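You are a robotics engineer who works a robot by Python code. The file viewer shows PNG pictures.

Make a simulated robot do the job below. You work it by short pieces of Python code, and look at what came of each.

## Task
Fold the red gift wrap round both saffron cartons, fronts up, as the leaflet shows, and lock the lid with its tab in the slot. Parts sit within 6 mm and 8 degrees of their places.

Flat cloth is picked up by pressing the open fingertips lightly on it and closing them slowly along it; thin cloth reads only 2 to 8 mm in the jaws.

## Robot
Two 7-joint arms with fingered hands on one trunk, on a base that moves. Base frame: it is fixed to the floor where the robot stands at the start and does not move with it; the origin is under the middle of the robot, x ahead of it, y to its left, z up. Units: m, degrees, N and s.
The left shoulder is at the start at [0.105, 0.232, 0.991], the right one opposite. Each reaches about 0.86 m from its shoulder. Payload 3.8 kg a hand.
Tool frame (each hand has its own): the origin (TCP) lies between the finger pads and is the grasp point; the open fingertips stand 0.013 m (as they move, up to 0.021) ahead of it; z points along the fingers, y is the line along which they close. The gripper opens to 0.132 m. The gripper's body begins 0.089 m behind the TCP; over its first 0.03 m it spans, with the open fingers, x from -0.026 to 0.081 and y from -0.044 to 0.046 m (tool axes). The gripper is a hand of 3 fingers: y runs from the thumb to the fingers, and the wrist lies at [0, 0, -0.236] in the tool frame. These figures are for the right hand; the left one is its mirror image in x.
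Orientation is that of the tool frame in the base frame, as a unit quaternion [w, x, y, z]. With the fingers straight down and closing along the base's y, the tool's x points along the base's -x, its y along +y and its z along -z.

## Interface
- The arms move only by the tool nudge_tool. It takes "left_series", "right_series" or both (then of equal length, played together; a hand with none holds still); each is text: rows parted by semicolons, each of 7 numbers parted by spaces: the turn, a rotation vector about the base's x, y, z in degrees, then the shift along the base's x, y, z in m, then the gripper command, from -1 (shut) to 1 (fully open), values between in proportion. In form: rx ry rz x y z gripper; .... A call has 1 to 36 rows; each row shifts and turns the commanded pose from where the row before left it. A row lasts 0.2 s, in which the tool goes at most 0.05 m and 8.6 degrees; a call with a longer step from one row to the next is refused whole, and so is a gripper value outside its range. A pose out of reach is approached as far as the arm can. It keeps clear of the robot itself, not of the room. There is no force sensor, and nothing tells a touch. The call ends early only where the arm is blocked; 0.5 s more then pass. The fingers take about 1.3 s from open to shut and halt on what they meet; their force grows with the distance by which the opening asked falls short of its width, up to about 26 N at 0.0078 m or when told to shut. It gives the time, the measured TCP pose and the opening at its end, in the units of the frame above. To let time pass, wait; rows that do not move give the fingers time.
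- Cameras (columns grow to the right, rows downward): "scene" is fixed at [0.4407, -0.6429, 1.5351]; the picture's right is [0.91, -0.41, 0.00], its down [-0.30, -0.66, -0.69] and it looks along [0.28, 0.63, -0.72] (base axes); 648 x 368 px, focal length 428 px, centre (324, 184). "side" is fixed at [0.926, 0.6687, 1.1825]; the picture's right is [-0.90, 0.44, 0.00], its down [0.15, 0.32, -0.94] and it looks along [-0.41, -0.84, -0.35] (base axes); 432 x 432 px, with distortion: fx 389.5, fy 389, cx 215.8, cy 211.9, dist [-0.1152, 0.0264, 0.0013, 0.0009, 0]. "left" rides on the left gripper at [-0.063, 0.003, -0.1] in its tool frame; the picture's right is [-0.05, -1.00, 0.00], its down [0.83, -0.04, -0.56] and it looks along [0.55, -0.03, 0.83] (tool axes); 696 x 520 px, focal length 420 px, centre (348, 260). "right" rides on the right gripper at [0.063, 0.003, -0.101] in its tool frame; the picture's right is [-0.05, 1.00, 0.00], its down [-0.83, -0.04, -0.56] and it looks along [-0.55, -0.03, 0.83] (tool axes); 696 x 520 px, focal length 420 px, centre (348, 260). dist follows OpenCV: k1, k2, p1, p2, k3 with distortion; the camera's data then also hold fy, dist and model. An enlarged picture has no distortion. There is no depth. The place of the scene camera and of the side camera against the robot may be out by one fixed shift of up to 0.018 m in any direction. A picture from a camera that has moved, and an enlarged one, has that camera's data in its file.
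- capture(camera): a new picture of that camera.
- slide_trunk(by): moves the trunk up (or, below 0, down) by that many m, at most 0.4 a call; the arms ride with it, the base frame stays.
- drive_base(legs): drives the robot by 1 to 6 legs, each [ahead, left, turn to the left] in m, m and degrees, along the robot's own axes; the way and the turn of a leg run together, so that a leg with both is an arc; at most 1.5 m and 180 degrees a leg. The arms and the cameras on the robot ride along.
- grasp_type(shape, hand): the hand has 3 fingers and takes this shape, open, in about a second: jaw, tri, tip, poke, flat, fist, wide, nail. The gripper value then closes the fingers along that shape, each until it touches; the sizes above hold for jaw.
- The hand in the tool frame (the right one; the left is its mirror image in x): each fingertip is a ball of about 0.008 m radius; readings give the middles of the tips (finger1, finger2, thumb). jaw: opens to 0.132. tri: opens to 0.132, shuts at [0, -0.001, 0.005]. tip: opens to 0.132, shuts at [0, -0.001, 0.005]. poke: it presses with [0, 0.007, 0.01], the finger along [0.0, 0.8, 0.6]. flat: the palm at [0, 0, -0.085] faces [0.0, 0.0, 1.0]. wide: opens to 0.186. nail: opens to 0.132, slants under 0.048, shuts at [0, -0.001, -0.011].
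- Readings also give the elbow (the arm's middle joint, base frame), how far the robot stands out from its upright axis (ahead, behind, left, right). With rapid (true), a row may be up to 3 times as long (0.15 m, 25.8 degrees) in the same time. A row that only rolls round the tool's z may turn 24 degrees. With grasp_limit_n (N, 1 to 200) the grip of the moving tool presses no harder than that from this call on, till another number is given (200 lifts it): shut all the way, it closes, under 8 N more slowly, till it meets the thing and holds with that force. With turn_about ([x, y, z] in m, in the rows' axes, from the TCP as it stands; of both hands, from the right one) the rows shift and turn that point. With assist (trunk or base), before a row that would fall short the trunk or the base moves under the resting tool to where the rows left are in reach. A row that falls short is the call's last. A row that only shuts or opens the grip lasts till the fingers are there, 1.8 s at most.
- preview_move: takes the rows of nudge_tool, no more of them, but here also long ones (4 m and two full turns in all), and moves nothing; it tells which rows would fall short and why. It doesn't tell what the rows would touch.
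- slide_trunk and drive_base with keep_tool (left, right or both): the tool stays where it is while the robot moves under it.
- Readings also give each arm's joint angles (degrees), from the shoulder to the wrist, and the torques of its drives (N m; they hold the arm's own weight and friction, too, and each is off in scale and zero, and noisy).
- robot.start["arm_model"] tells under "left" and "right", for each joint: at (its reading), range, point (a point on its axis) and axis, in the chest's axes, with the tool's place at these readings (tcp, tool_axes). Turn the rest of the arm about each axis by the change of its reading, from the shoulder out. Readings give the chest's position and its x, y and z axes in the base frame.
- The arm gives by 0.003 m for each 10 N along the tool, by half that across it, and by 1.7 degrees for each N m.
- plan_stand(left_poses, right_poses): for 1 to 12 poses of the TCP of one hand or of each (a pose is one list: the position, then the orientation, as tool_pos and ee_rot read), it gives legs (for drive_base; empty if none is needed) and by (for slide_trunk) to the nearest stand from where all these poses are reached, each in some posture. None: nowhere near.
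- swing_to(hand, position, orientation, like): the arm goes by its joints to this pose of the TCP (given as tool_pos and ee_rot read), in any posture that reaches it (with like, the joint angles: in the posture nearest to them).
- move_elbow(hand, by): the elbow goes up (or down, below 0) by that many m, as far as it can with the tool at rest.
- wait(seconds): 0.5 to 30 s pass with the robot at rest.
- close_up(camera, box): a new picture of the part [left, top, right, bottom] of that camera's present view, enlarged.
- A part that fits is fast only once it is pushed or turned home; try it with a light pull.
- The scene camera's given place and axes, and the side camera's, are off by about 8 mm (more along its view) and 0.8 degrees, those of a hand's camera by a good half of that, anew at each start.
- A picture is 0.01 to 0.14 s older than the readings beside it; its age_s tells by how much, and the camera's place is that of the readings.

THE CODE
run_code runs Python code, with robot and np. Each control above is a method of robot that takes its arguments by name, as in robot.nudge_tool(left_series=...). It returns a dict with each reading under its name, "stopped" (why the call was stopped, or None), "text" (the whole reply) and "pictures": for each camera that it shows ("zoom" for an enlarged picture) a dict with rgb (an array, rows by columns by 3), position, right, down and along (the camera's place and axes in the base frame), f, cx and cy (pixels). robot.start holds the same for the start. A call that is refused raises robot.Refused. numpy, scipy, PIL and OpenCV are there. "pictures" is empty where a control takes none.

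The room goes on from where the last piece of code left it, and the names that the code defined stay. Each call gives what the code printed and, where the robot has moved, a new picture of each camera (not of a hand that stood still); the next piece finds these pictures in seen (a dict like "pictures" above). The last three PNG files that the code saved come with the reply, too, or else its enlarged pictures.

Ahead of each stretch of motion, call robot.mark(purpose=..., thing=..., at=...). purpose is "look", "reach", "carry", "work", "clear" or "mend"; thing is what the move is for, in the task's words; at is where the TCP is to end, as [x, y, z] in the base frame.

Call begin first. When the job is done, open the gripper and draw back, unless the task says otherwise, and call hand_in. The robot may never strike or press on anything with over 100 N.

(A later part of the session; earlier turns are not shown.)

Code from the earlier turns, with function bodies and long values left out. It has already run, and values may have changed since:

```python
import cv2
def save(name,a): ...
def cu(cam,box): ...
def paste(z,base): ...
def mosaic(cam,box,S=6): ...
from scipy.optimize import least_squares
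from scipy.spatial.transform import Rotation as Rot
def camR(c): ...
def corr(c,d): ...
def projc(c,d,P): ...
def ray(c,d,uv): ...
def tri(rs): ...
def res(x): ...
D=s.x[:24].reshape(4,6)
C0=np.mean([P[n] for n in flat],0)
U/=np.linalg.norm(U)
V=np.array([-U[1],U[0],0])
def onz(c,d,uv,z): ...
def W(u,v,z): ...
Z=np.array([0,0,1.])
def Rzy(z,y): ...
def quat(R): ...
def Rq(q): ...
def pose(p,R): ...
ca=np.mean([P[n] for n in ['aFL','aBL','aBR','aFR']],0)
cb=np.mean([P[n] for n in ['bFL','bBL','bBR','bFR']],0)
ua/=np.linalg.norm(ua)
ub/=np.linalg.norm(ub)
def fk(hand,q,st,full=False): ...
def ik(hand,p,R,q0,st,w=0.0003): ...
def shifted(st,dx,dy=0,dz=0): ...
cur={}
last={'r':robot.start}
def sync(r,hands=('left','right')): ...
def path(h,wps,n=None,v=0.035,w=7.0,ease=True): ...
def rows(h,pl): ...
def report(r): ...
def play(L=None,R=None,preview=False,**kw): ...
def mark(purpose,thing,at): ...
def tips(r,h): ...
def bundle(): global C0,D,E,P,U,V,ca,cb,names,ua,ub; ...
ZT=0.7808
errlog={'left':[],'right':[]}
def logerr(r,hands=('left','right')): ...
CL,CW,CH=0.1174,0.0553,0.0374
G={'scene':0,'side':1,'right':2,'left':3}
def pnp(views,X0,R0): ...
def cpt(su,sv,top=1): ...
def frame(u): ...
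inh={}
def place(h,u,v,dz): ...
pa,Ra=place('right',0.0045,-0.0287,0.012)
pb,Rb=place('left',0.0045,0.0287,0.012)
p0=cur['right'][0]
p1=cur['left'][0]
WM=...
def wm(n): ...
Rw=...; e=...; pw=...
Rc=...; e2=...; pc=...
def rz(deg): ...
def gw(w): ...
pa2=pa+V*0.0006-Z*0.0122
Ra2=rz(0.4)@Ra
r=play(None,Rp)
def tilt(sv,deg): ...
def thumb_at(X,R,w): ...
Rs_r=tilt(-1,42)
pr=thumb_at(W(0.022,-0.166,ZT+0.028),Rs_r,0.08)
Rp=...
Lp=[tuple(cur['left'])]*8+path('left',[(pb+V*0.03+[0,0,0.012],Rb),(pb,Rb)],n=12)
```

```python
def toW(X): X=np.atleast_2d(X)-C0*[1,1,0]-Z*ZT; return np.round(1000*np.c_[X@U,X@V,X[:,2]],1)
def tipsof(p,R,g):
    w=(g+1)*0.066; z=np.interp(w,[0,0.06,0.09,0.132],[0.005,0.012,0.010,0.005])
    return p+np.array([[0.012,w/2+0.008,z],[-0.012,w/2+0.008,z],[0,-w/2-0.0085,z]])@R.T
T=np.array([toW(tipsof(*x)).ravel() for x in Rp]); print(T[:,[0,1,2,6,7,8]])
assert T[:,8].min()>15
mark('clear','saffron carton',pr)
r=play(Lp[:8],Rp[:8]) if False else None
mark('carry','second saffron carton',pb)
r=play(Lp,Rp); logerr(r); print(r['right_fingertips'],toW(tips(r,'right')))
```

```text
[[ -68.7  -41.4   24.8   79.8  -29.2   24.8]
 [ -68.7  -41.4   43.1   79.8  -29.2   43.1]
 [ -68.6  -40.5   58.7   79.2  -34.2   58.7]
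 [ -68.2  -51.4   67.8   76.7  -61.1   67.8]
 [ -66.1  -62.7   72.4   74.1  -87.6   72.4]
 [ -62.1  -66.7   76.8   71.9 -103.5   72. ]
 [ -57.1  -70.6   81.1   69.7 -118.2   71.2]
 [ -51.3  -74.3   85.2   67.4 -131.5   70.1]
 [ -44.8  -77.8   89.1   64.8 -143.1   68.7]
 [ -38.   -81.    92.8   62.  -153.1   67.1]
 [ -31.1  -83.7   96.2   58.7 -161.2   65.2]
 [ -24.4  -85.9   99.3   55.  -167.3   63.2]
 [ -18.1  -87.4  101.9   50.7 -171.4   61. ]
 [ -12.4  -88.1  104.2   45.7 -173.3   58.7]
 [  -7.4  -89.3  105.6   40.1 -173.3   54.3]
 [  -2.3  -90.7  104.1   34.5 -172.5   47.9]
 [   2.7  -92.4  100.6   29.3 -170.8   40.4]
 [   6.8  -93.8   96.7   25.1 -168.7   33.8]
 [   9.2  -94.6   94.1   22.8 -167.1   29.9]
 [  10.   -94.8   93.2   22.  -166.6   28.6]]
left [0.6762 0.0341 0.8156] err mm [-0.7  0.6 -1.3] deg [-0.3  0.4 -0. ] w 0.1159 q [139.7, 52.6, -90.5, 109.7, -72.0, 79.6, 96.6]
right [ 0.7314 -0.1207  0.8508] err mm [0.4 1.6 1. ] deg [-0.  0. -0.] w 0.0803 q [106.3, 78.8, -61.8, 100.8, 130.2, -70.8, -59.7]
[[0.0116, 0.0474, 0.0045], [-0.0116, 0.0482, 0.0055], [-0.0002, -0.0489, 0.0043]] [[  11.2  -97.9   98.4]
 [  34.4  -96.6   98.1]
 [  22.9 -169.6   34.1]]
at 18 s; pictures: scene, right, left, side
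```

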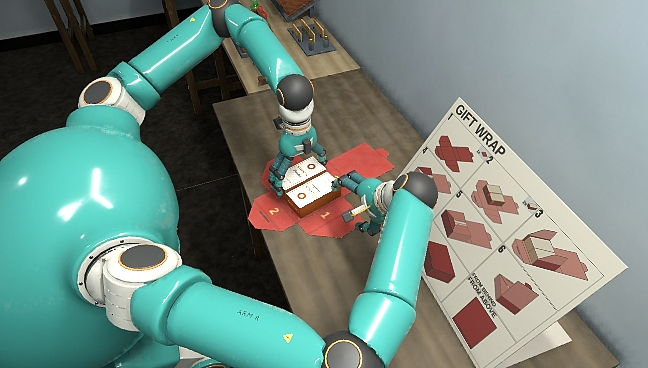

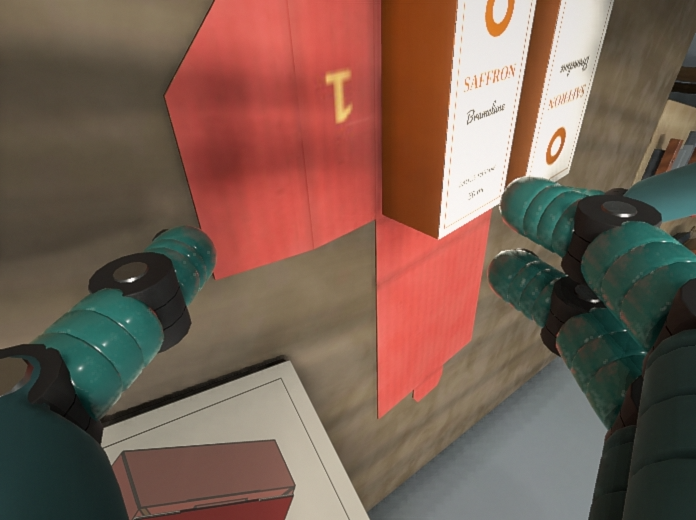

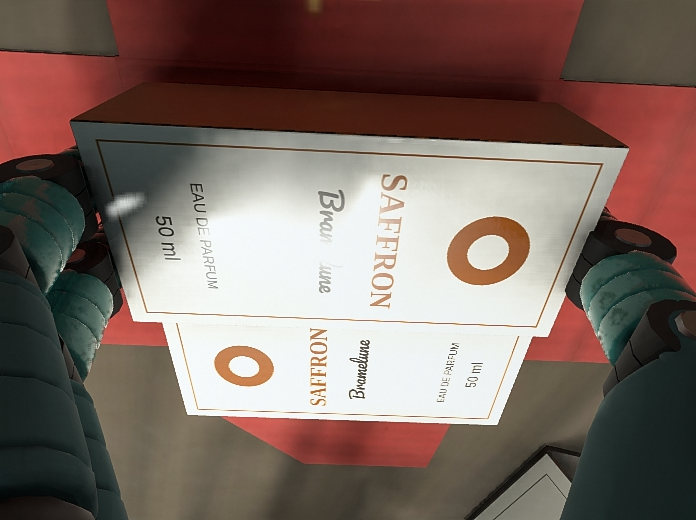

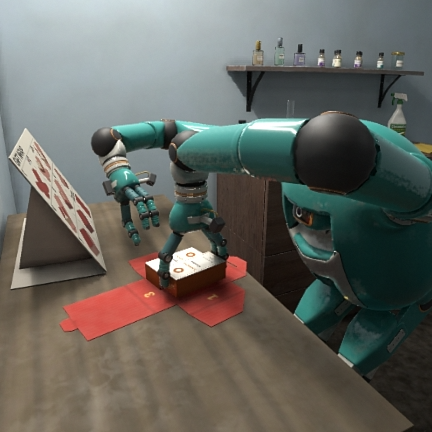

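```python
pw,Rw,e=pnp([(seen['left'],3,[wm(n) for n in ('FL','BL','RtF','RtB')],[(119,57),(563,80),(304,463),(426,467)])],C0,frame(U))
pc,Rc,e2=pnp([(seen['left'],3,[cpt(-1,1),cpt(1,1),cpt(1,-1),cpt(-1,-1),cpt(1,1,0),cpt(-1,1,0)],[(70.5,122),(628,148.5),(549,336.5),(133,322),(555,102),(143,82)])],W(0,0.028,0.83),frame(U))
print(toW(pw),e,e2,Rw.T@(pc-pw)-[0,0,CH],np.degrees(Rot.from_matrix(Rw.T@Rc).as_rotvec()),np.degrees(Rot.from_matrix(Rw).as_rotvec()))
print(toW(pc),np.degrees(Rot.from_matrix(Rc).as_rotvec()))
for uv in [(187,414.5),(497.5,424)]: print('carton a right top corners',toW(onz(seen['left'],D[3],uv,C0[2]+CH)))
for uv in [(119,57),(563,80)]: print('wrap',toW(onz(seen['left'],D[3],uv,C0[2])))
m=mosaic('scene',[255,140,400,250]); save('a.png',m['rgb']); ms5=m
m=mosaic('side',[100,185,250,330]); save('b.png',m['rgb']); sd5=m
m=mosaic('right',[60,200,260,400],S=5); save('c.png',m['rgb']); mr5=m
```

```text
[[-0.1  0.4  2.4]] 0.3804300241416068 0.9548273153399309 [0.0031 0.0281 0.0104] [-0.1137  0.394   0.0934] [ 0.0843  0.2659 12.5905]
[[ 3.2 28.4 50.2]] [-0.072   0.6458 12.6845]
carton a right top corners [[-54.5 -58.   38.5]]
carton a right top corners [[ 65.  -57.   38.5]]
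wrap [[-67.   60.4   1.1]]
wrap [[66.7 60.5  1.1]]
at 18 s; pictures: a.png, b.png, c.png
```

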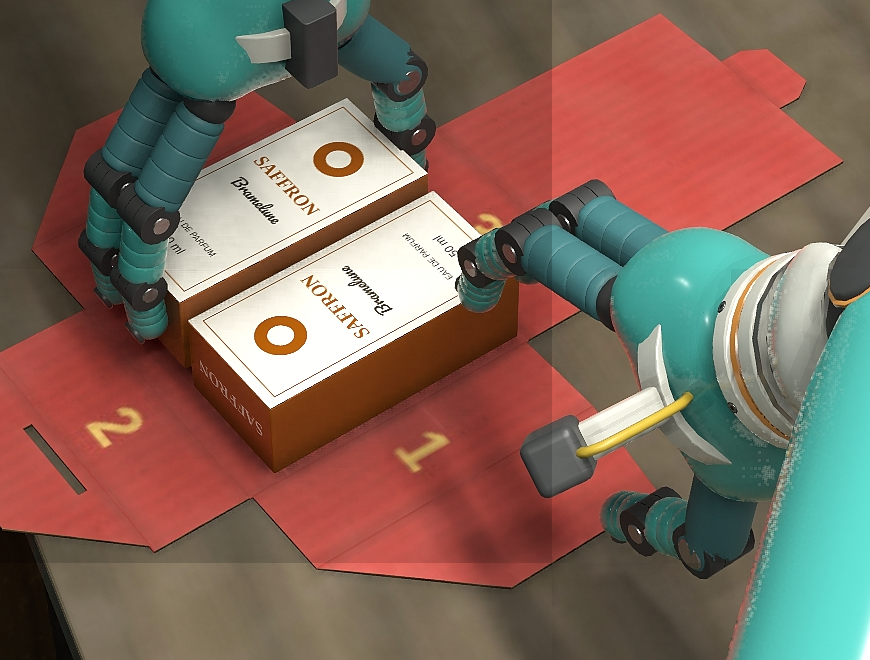

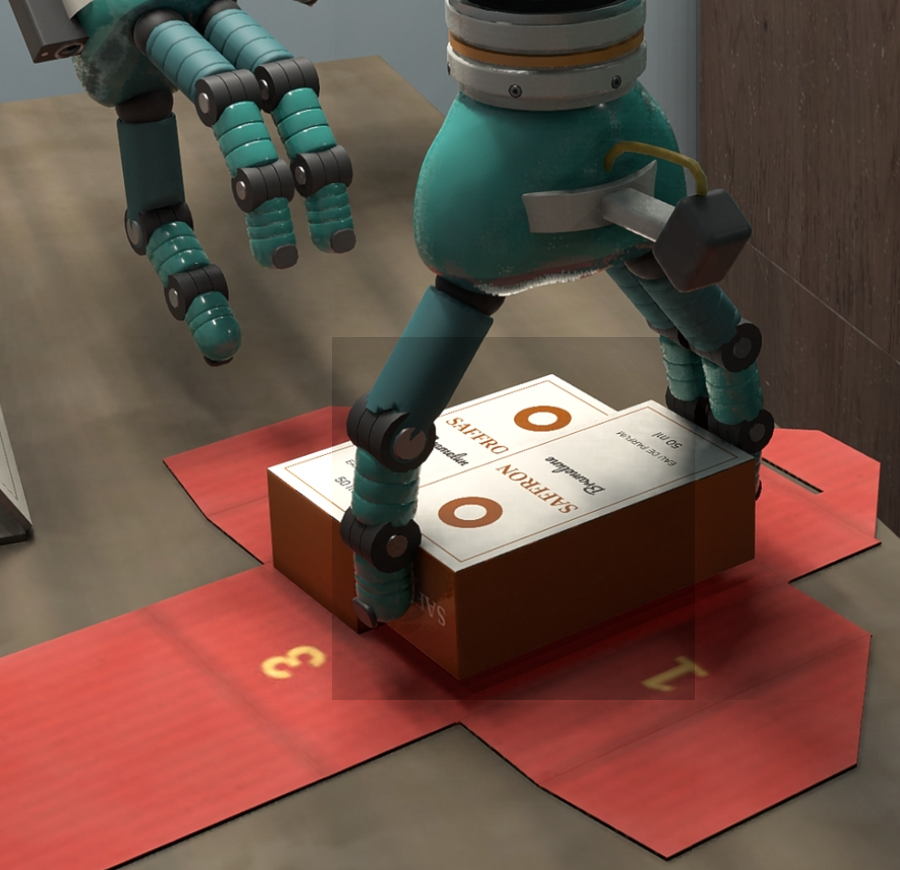

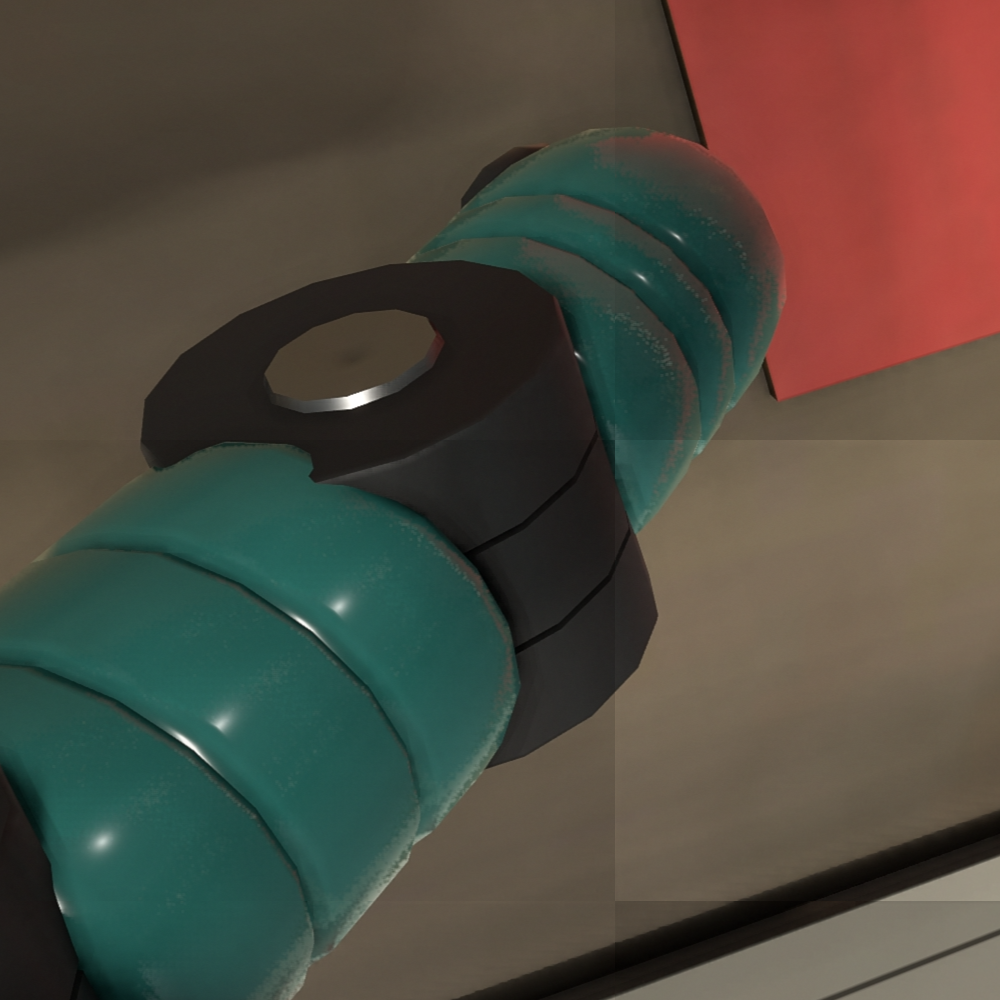

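```python
r=last['r']; Rt=Rq(r['right_ee_rot']); pt=np.array(r['right_tool_pos'])
def intool(c,g,uv,x,Rt=Rt,pt=pt):
    p,v=ray(c,D[g],uv); p=Rt.T@(p-pt); v=Rt.T@v; return p+v*(x-p[0])/v[0]
for x in (0.009,0.0105): print('DIP',intool(mr5,2,(352,358),x))
print('ball',intool(mr5,2,(635,278),0.0))
pb2=pb+U*0.0012+V*0.0005-Z*0.0122
mark('carry','second saffron carton',pb2)
def thumb_at(X,R,w): return X-R@np.array([0,-(w/2+0.0088),0.0045])
pr2=thumb_at(W(0.022,-0.161,ZT+0.0145),Rs_r,0.08)
r=play(path('left',[(pb2,Rb)],n=4),path('right',[(pr2,Rs_r)],n=4)); logerr(r,['right'])
print(r['right_fingertips'],toW(tips(r,'right')),r['right_joint torques'])
m=mosaic('side',[110,215,170,275]); sd6=m
m2=mosaic('right',[120,190,250,300]); mr6=m2
save('a.png',cv2.resize(m['rgb'],None,fx=2,fy=2,interpolation=cv2.INTER_CUBIC)); save('b.png',m2['rgb'])
```

```text
DIP [ 0.009  -0.0536 -0.0143]
DIP [ 0.0105 -0.0522 -0.0165]
ball [ 0.     -0.0491  0.0061]
left [0.6782 0.0342 0.8063] err mm [ 0.2 -0.   1.6] deg [-0.2  0.3 -0. ] w 0.1158 q [138.7, 52.5, -91.0, 109.9, -73.3, 78.7, 96.7]
right [ 0.7287 -0.1112  0.8319] err mm [-0.2  1.5  0.6] deg [-0.   0.   0.1] w 0.0804 q [106.0, 77.9, -64.2, 102.2, 129.0, -67.5, -59.8]
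[[0.0116, 0.0474, 0.0045], [-0.0116, 0.0482, 0.0055], [-0.0002, -0.0489, 0.0043]] [[  10.5  -88.    79.5]
 [  33.7  -86.7   79.2]
 [  22.4 -159.7   15.2]] [12.64, 4.39, 7.41, 0.03, 0.61, 0.62, 0.19]
at 19 s; pictures: scene, right, left, side, a.png, b.png
```

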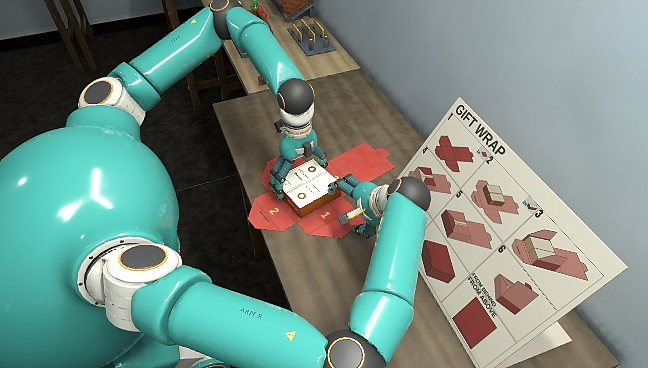

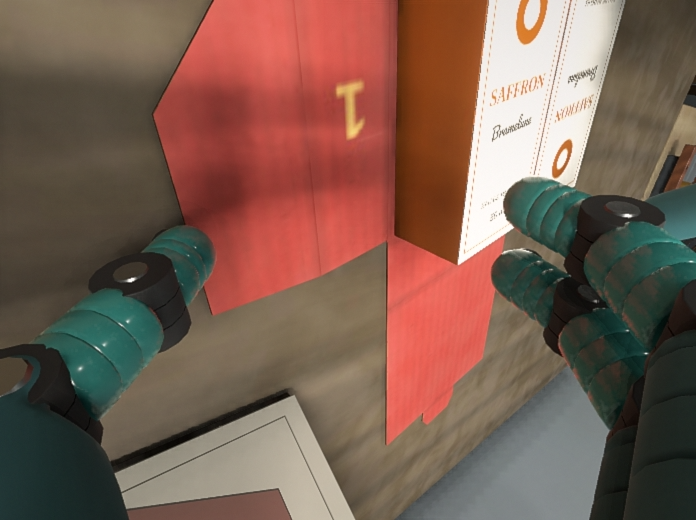

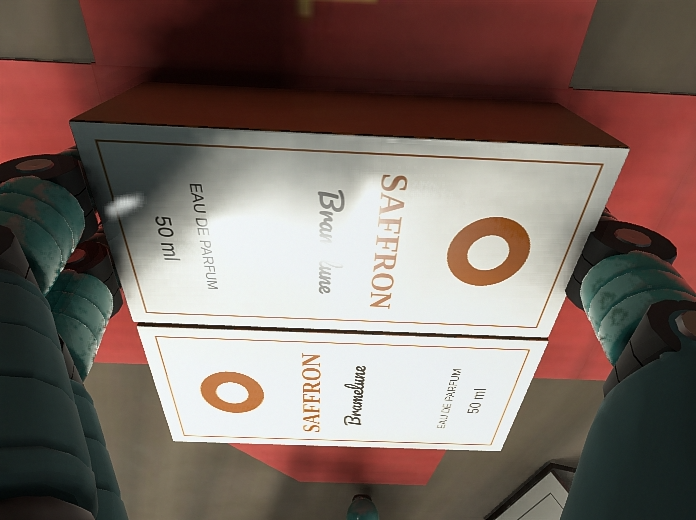

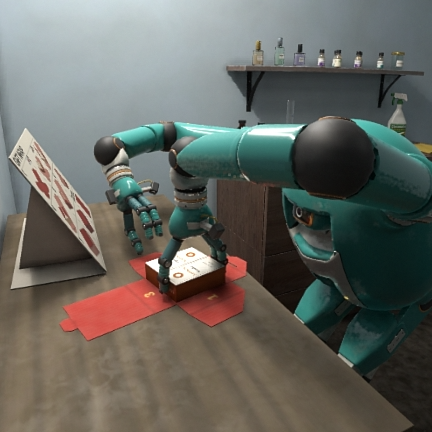

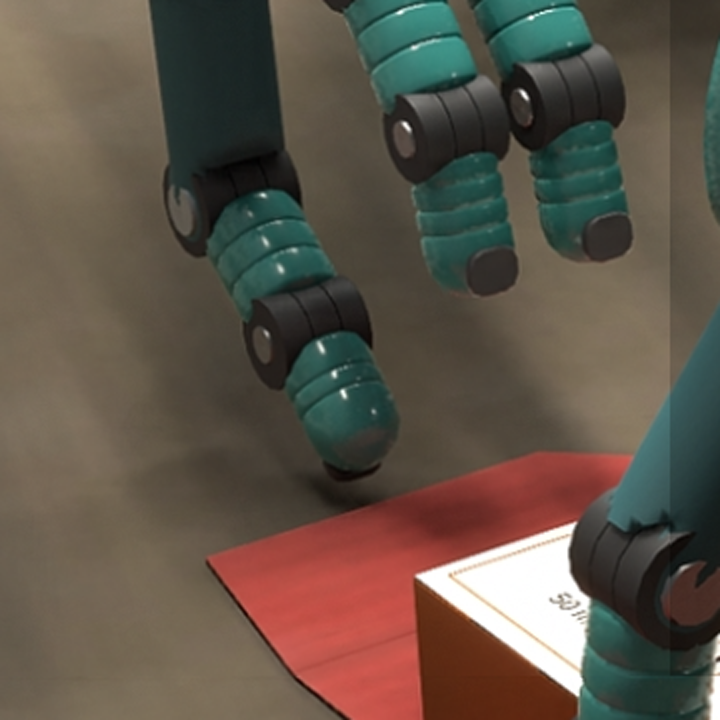

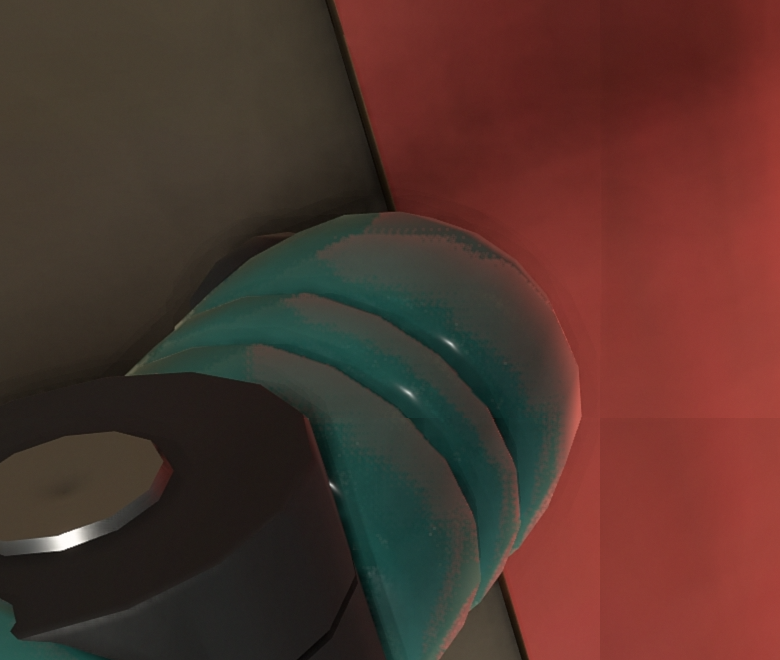

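```python
Rs_r=tilt(-1,38)
def thumbW(u,v,z,R,w=0.08): return (thumb_at(W(u/1000,v/1000,ZT+z/1000),R,w),R)
mark('work','right side flap of the gift wrap',thumbW(22,-149,9,Rs_r)[0])
Rp=path('right',[thumbW(22,-160,9.0,Rs_r)],n=3)+[None]*0
c0=list(cur['right']); cur['right']=list(Rp[-1]); Rp+=path('right',[thumbW(22,-149,9.0,Rs_r)],n=6); cur['right']=c0
r=play(None,Rp)
print(r['right_fingertips'],toW(tips(r,'right')),r['right_joint torques'])
m=mosaic('side',[110,225,170,285]); m2=mosaic('right',[120,190,250,300]); m3=mosaic('left',[310,440,430,520])
save('a.png',cv2.resize(m['rgb'],None,fx=2,fy=2,interpolation=cv2.INTER_CUBIC)); save('b.png',m2['rgb']); save('c.png',m3['rgb'])
```

```text
left [0.6781 0.0342 0.8063] err mm [ 0.1 -0.   1.6] deg [-0.2  0.3 -0. ] w 0.1158 q [138.7, 52.5, -91.0, 109.9, -73.2, 78.7, 96.7]
right [ 0.7264 -0.1002  0.8253] err mm [ 0.7 -1.6  1.9] deg [-0.4 -0.3 -0.1] w 0.0809 q [108.6, 75.7, -65.7, 104.0, 123.7, -67.9, -54.0]
[[0.0116, 0.0474, 0.0045], [-0.0116, 0.0482, 0.0055], [-0.0003, -0.0514, 0.004]] [[  10.7  -74.7   69.8]
 [  33.9  -73.5   69.5]
 [  22.7 -153.3   10. ]] [12.51, 1.82, 6.67, 1.14, 1.15, 0.85, 0.18]
at 21 s; pictures: scene, right, side, a.png, b.png, c.png
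```

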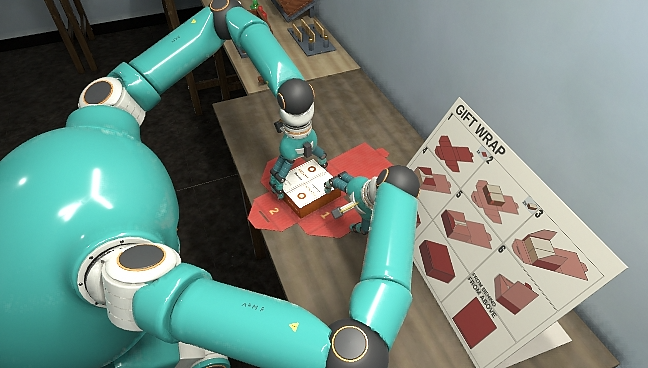

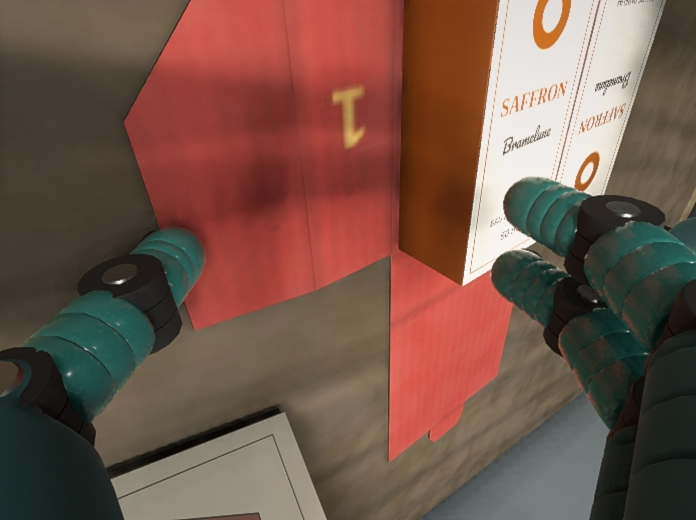

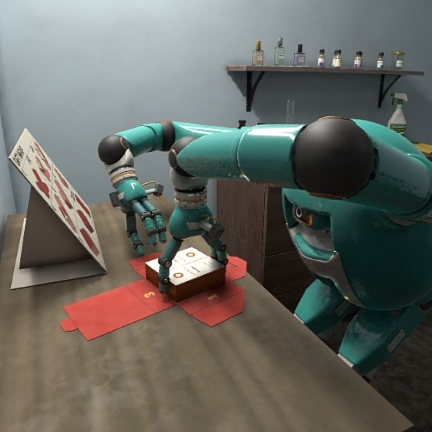

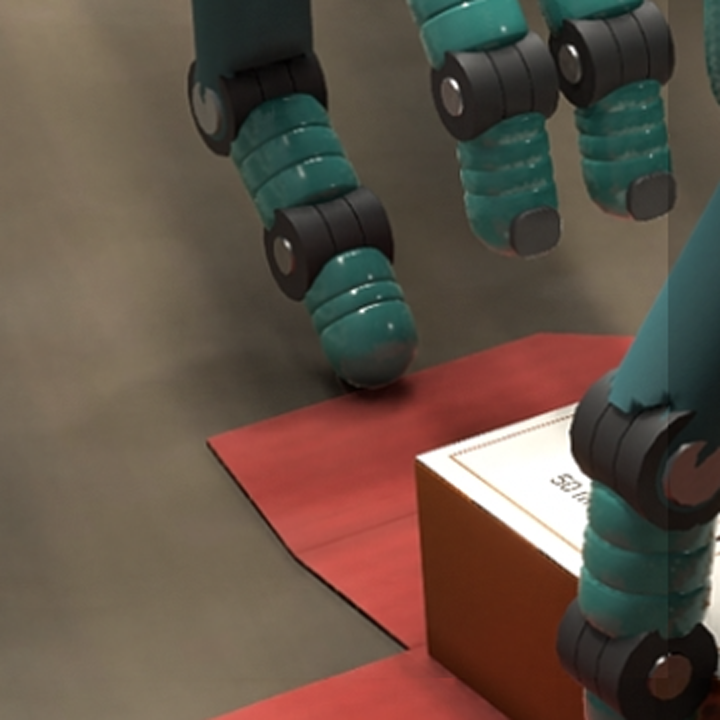

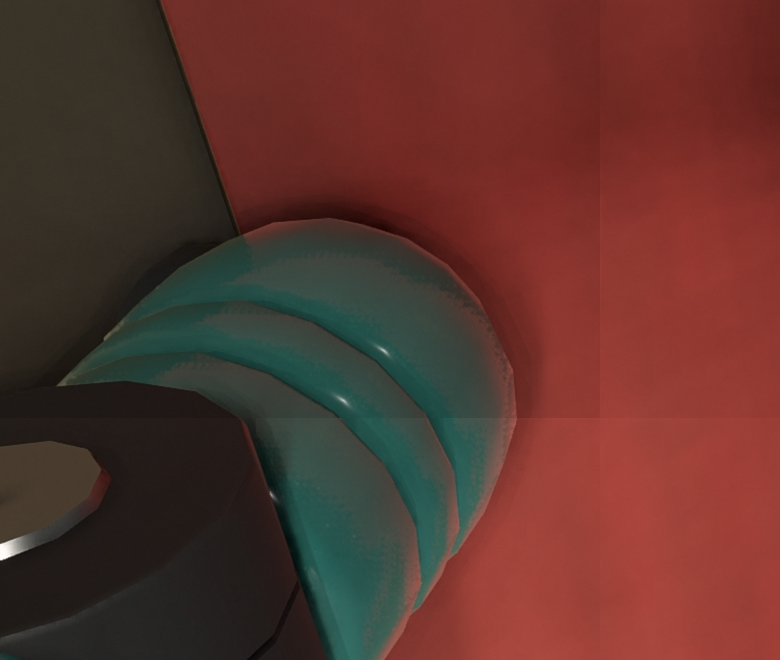

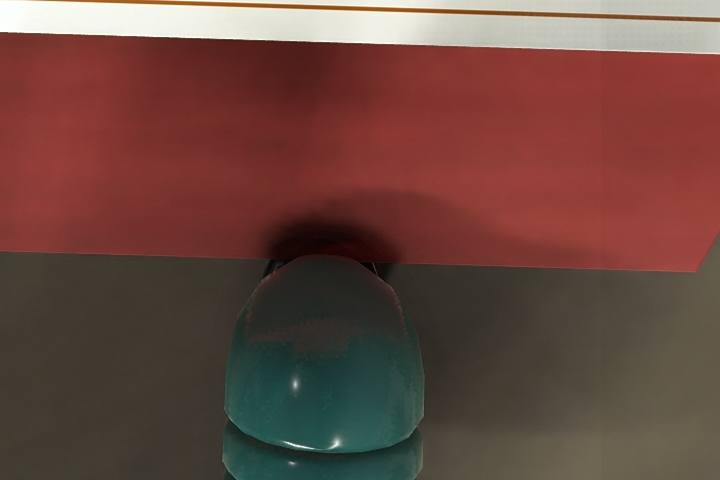

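```python
def look3(sb=[110,225,170,285],rb=[120,190,250,300],lb=[310,440,430,520]):
    m=mosaic('side',sb); m2=mosaic('right',rb); m3=mosaic('left',lb)
    save('a.png',cv2.resize(m['rgb'],None,fx=2,fy=2,interpolation=cv2.INTER_CUBIC)); save('b.png',m2['rgb']); save('c.png',m3['rgb'])
    return m,m2,m3
r=play(None,path('right',[thumbW(22,-145.5,9.0,Rs_r)],n=3))
print(r['right_fingertips'],toW(tips(r,'right')),r['right_joint torques'])
_=look3()
```

```text
left [0.6779 0.0347 0.8062] err mm [-0.1  0.5  1.5] deg [-0.2  0.3 -0. ] w 0.1158 q [138.7, 52.5, -91.0, 110.0, -73.2, 78.7, 96.7]
right [ 0.7261 -0.0978  0.8244] err mm [ 1.2 -2.6  1. ] deg [-0.7 -0.3 -0.1] w 0.0806 q [108.7, 75.5, -65.7, 104.2, 123.4, -67.7, -53.5]
[[0.0116, 0.0474, 0.0045], [-0.0116, 0.0482, 0.0055], [-0.0007, -0.0508, 0.0038]] [[  11.   -72.2   68.7]
 [  34.2  -71.    68.5]
 [  23.3 -150.7    9.8]] [13.05, 1.18, 7.15, 1.31, 1.45, 1.26, 0.17]
at 22 s; pictures: scene, side, a.png, b.png, c.png
```

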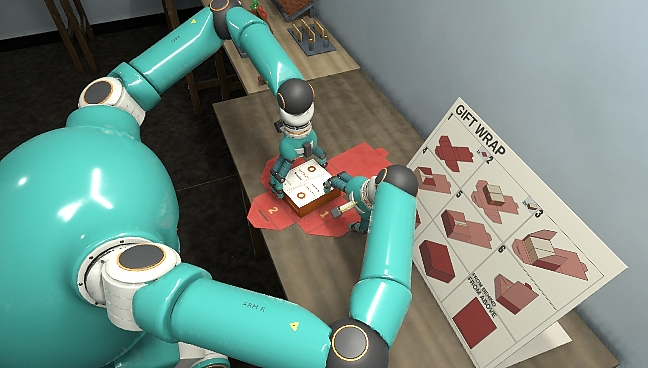

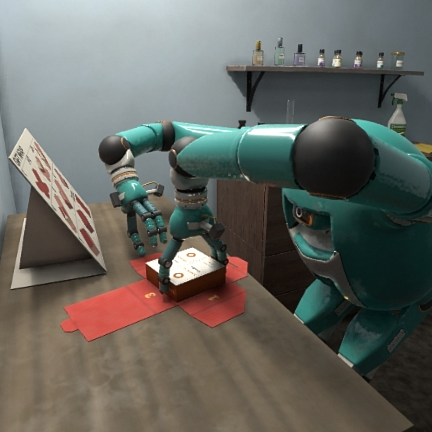

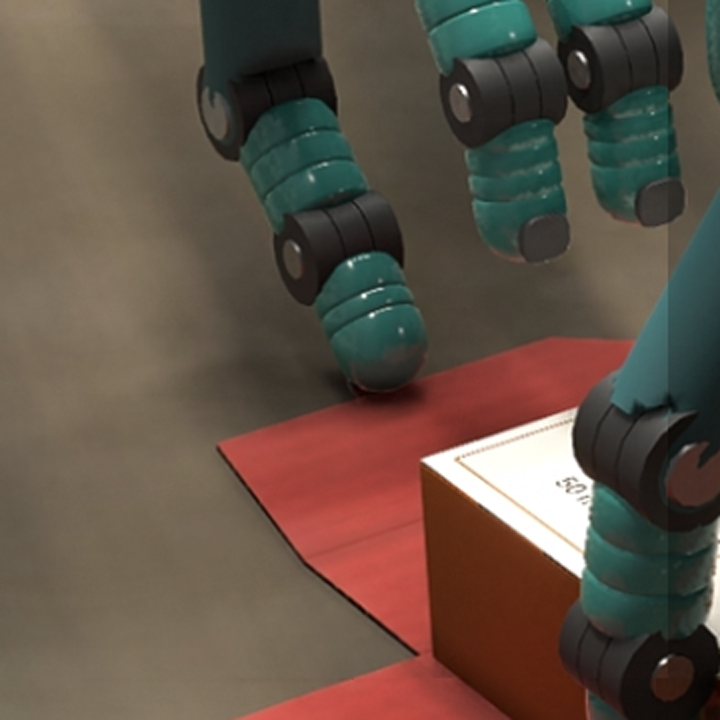

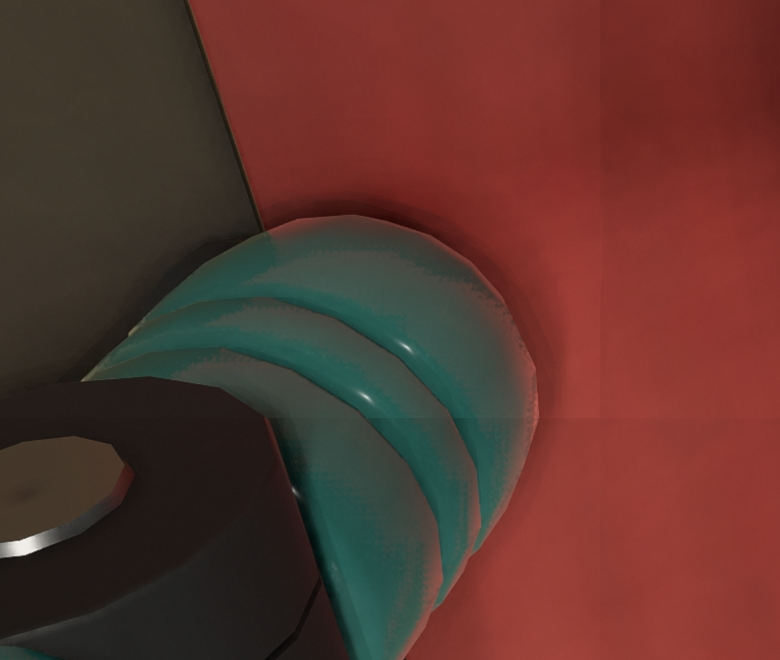

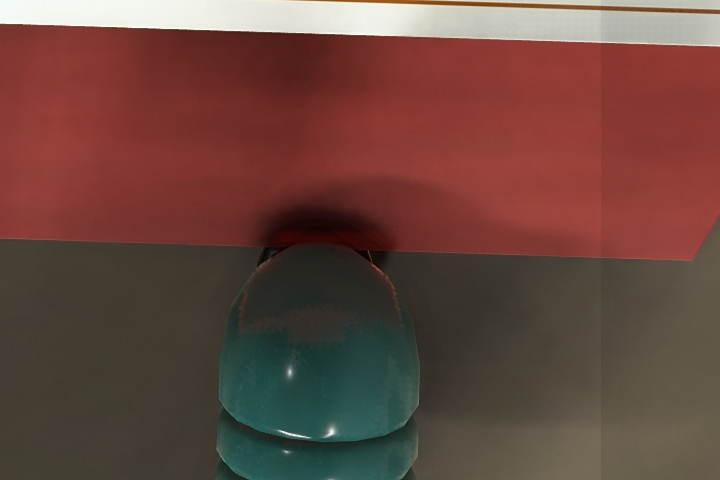

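```python
r=play(None,path('right',[thumbW(22,-145.8,14,Rs_r),thumbW(22,-145.3,21,Rs_r)],n=6))
print(r['right_fingertips'],toW(tips(r,'right')),r['right_joint torques'])
_=look3()
```

```text
left [0.678  0.0346 0.8061] err mm [0.  0.4 1.4] deg [-0.2  0.3 -0. ] w 0.1158 q [138.7, 52.6, -91.0, 110.0, -73.2, 78.7, 96.8]
right [ 0.7253 -0.0958  0.8368] err mm [ 0.4 -0.8  1.4] deg [-0.4 -0.  -0.1] w 0.0797 q [109.6, 75.5, -64.9, 103.9, 124.1, -69.0, -52.7]
[[0.0116, 0.0474, 0.0045], [-0.0116, 0.0482, 0.0055], [-0.0002, -0.0485, 0.0031]] [[  10.8  -70.2   81.3]
 [  34.   -69.    81. ]
 [  22.4 -147.    24. ]] [13.57, 1.62, 7.58, 0.45, 1.21, 1.28, 0.17]
at 24 s; pictures: scene, right, side, a.png, b.png, c.png
```

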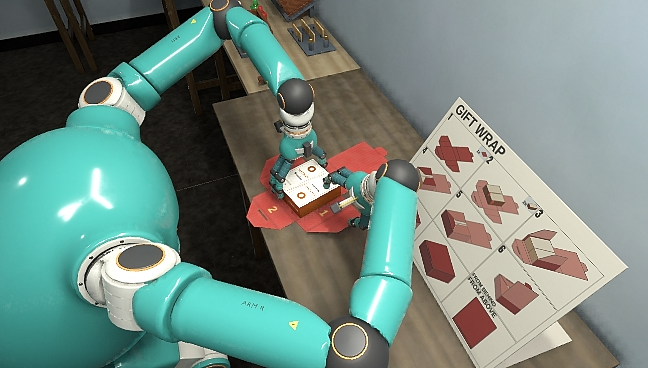

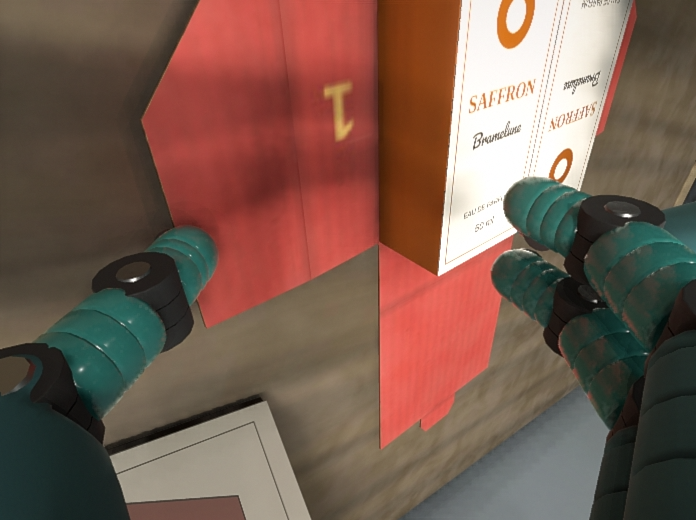

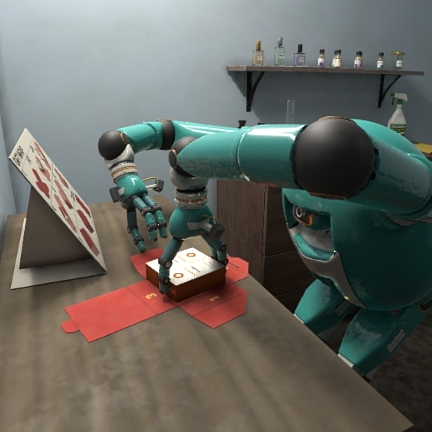

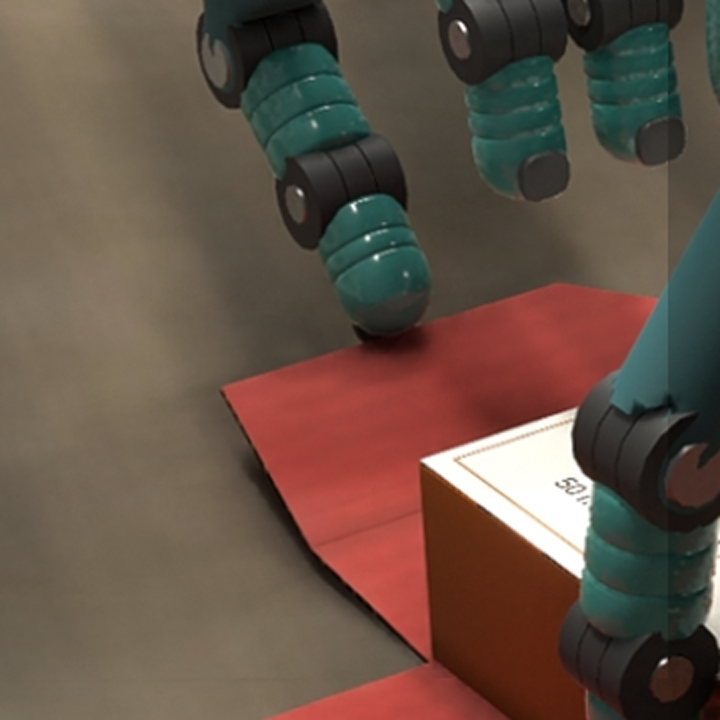

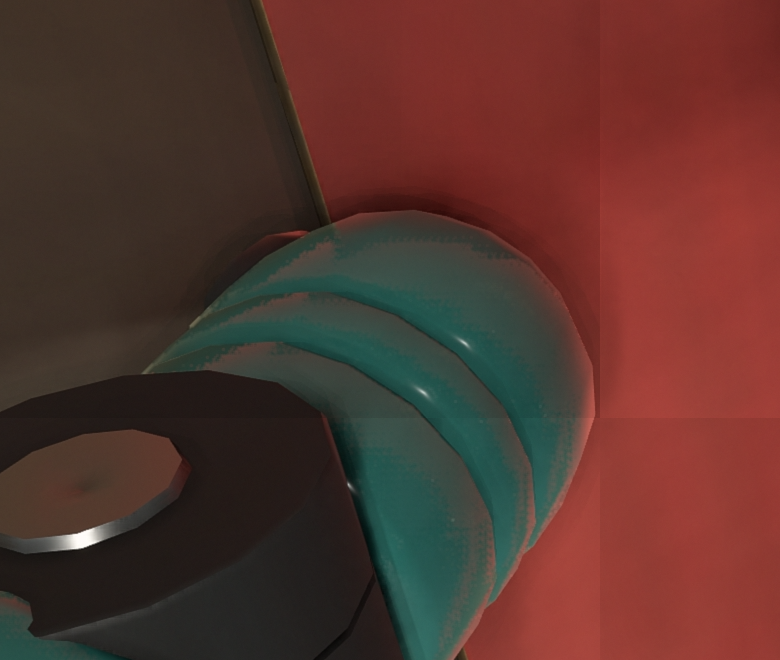

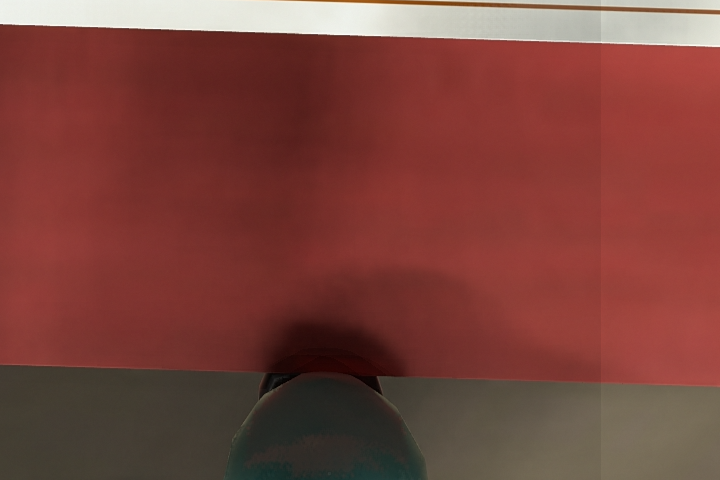

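```python
ms=mosaic('scene',[240,135,400,245]); sd=mosaic('side',[55,235,255,350]); 
save('a.png',ms['rgb']); save('b.png',sd['rgb'])
mrr=mosaic('right',[130,0,640,460],S=3); save('c.png',mrr['rgb'])
```

```text
at 24 s; pictures: a.png, b.png, c.png
```

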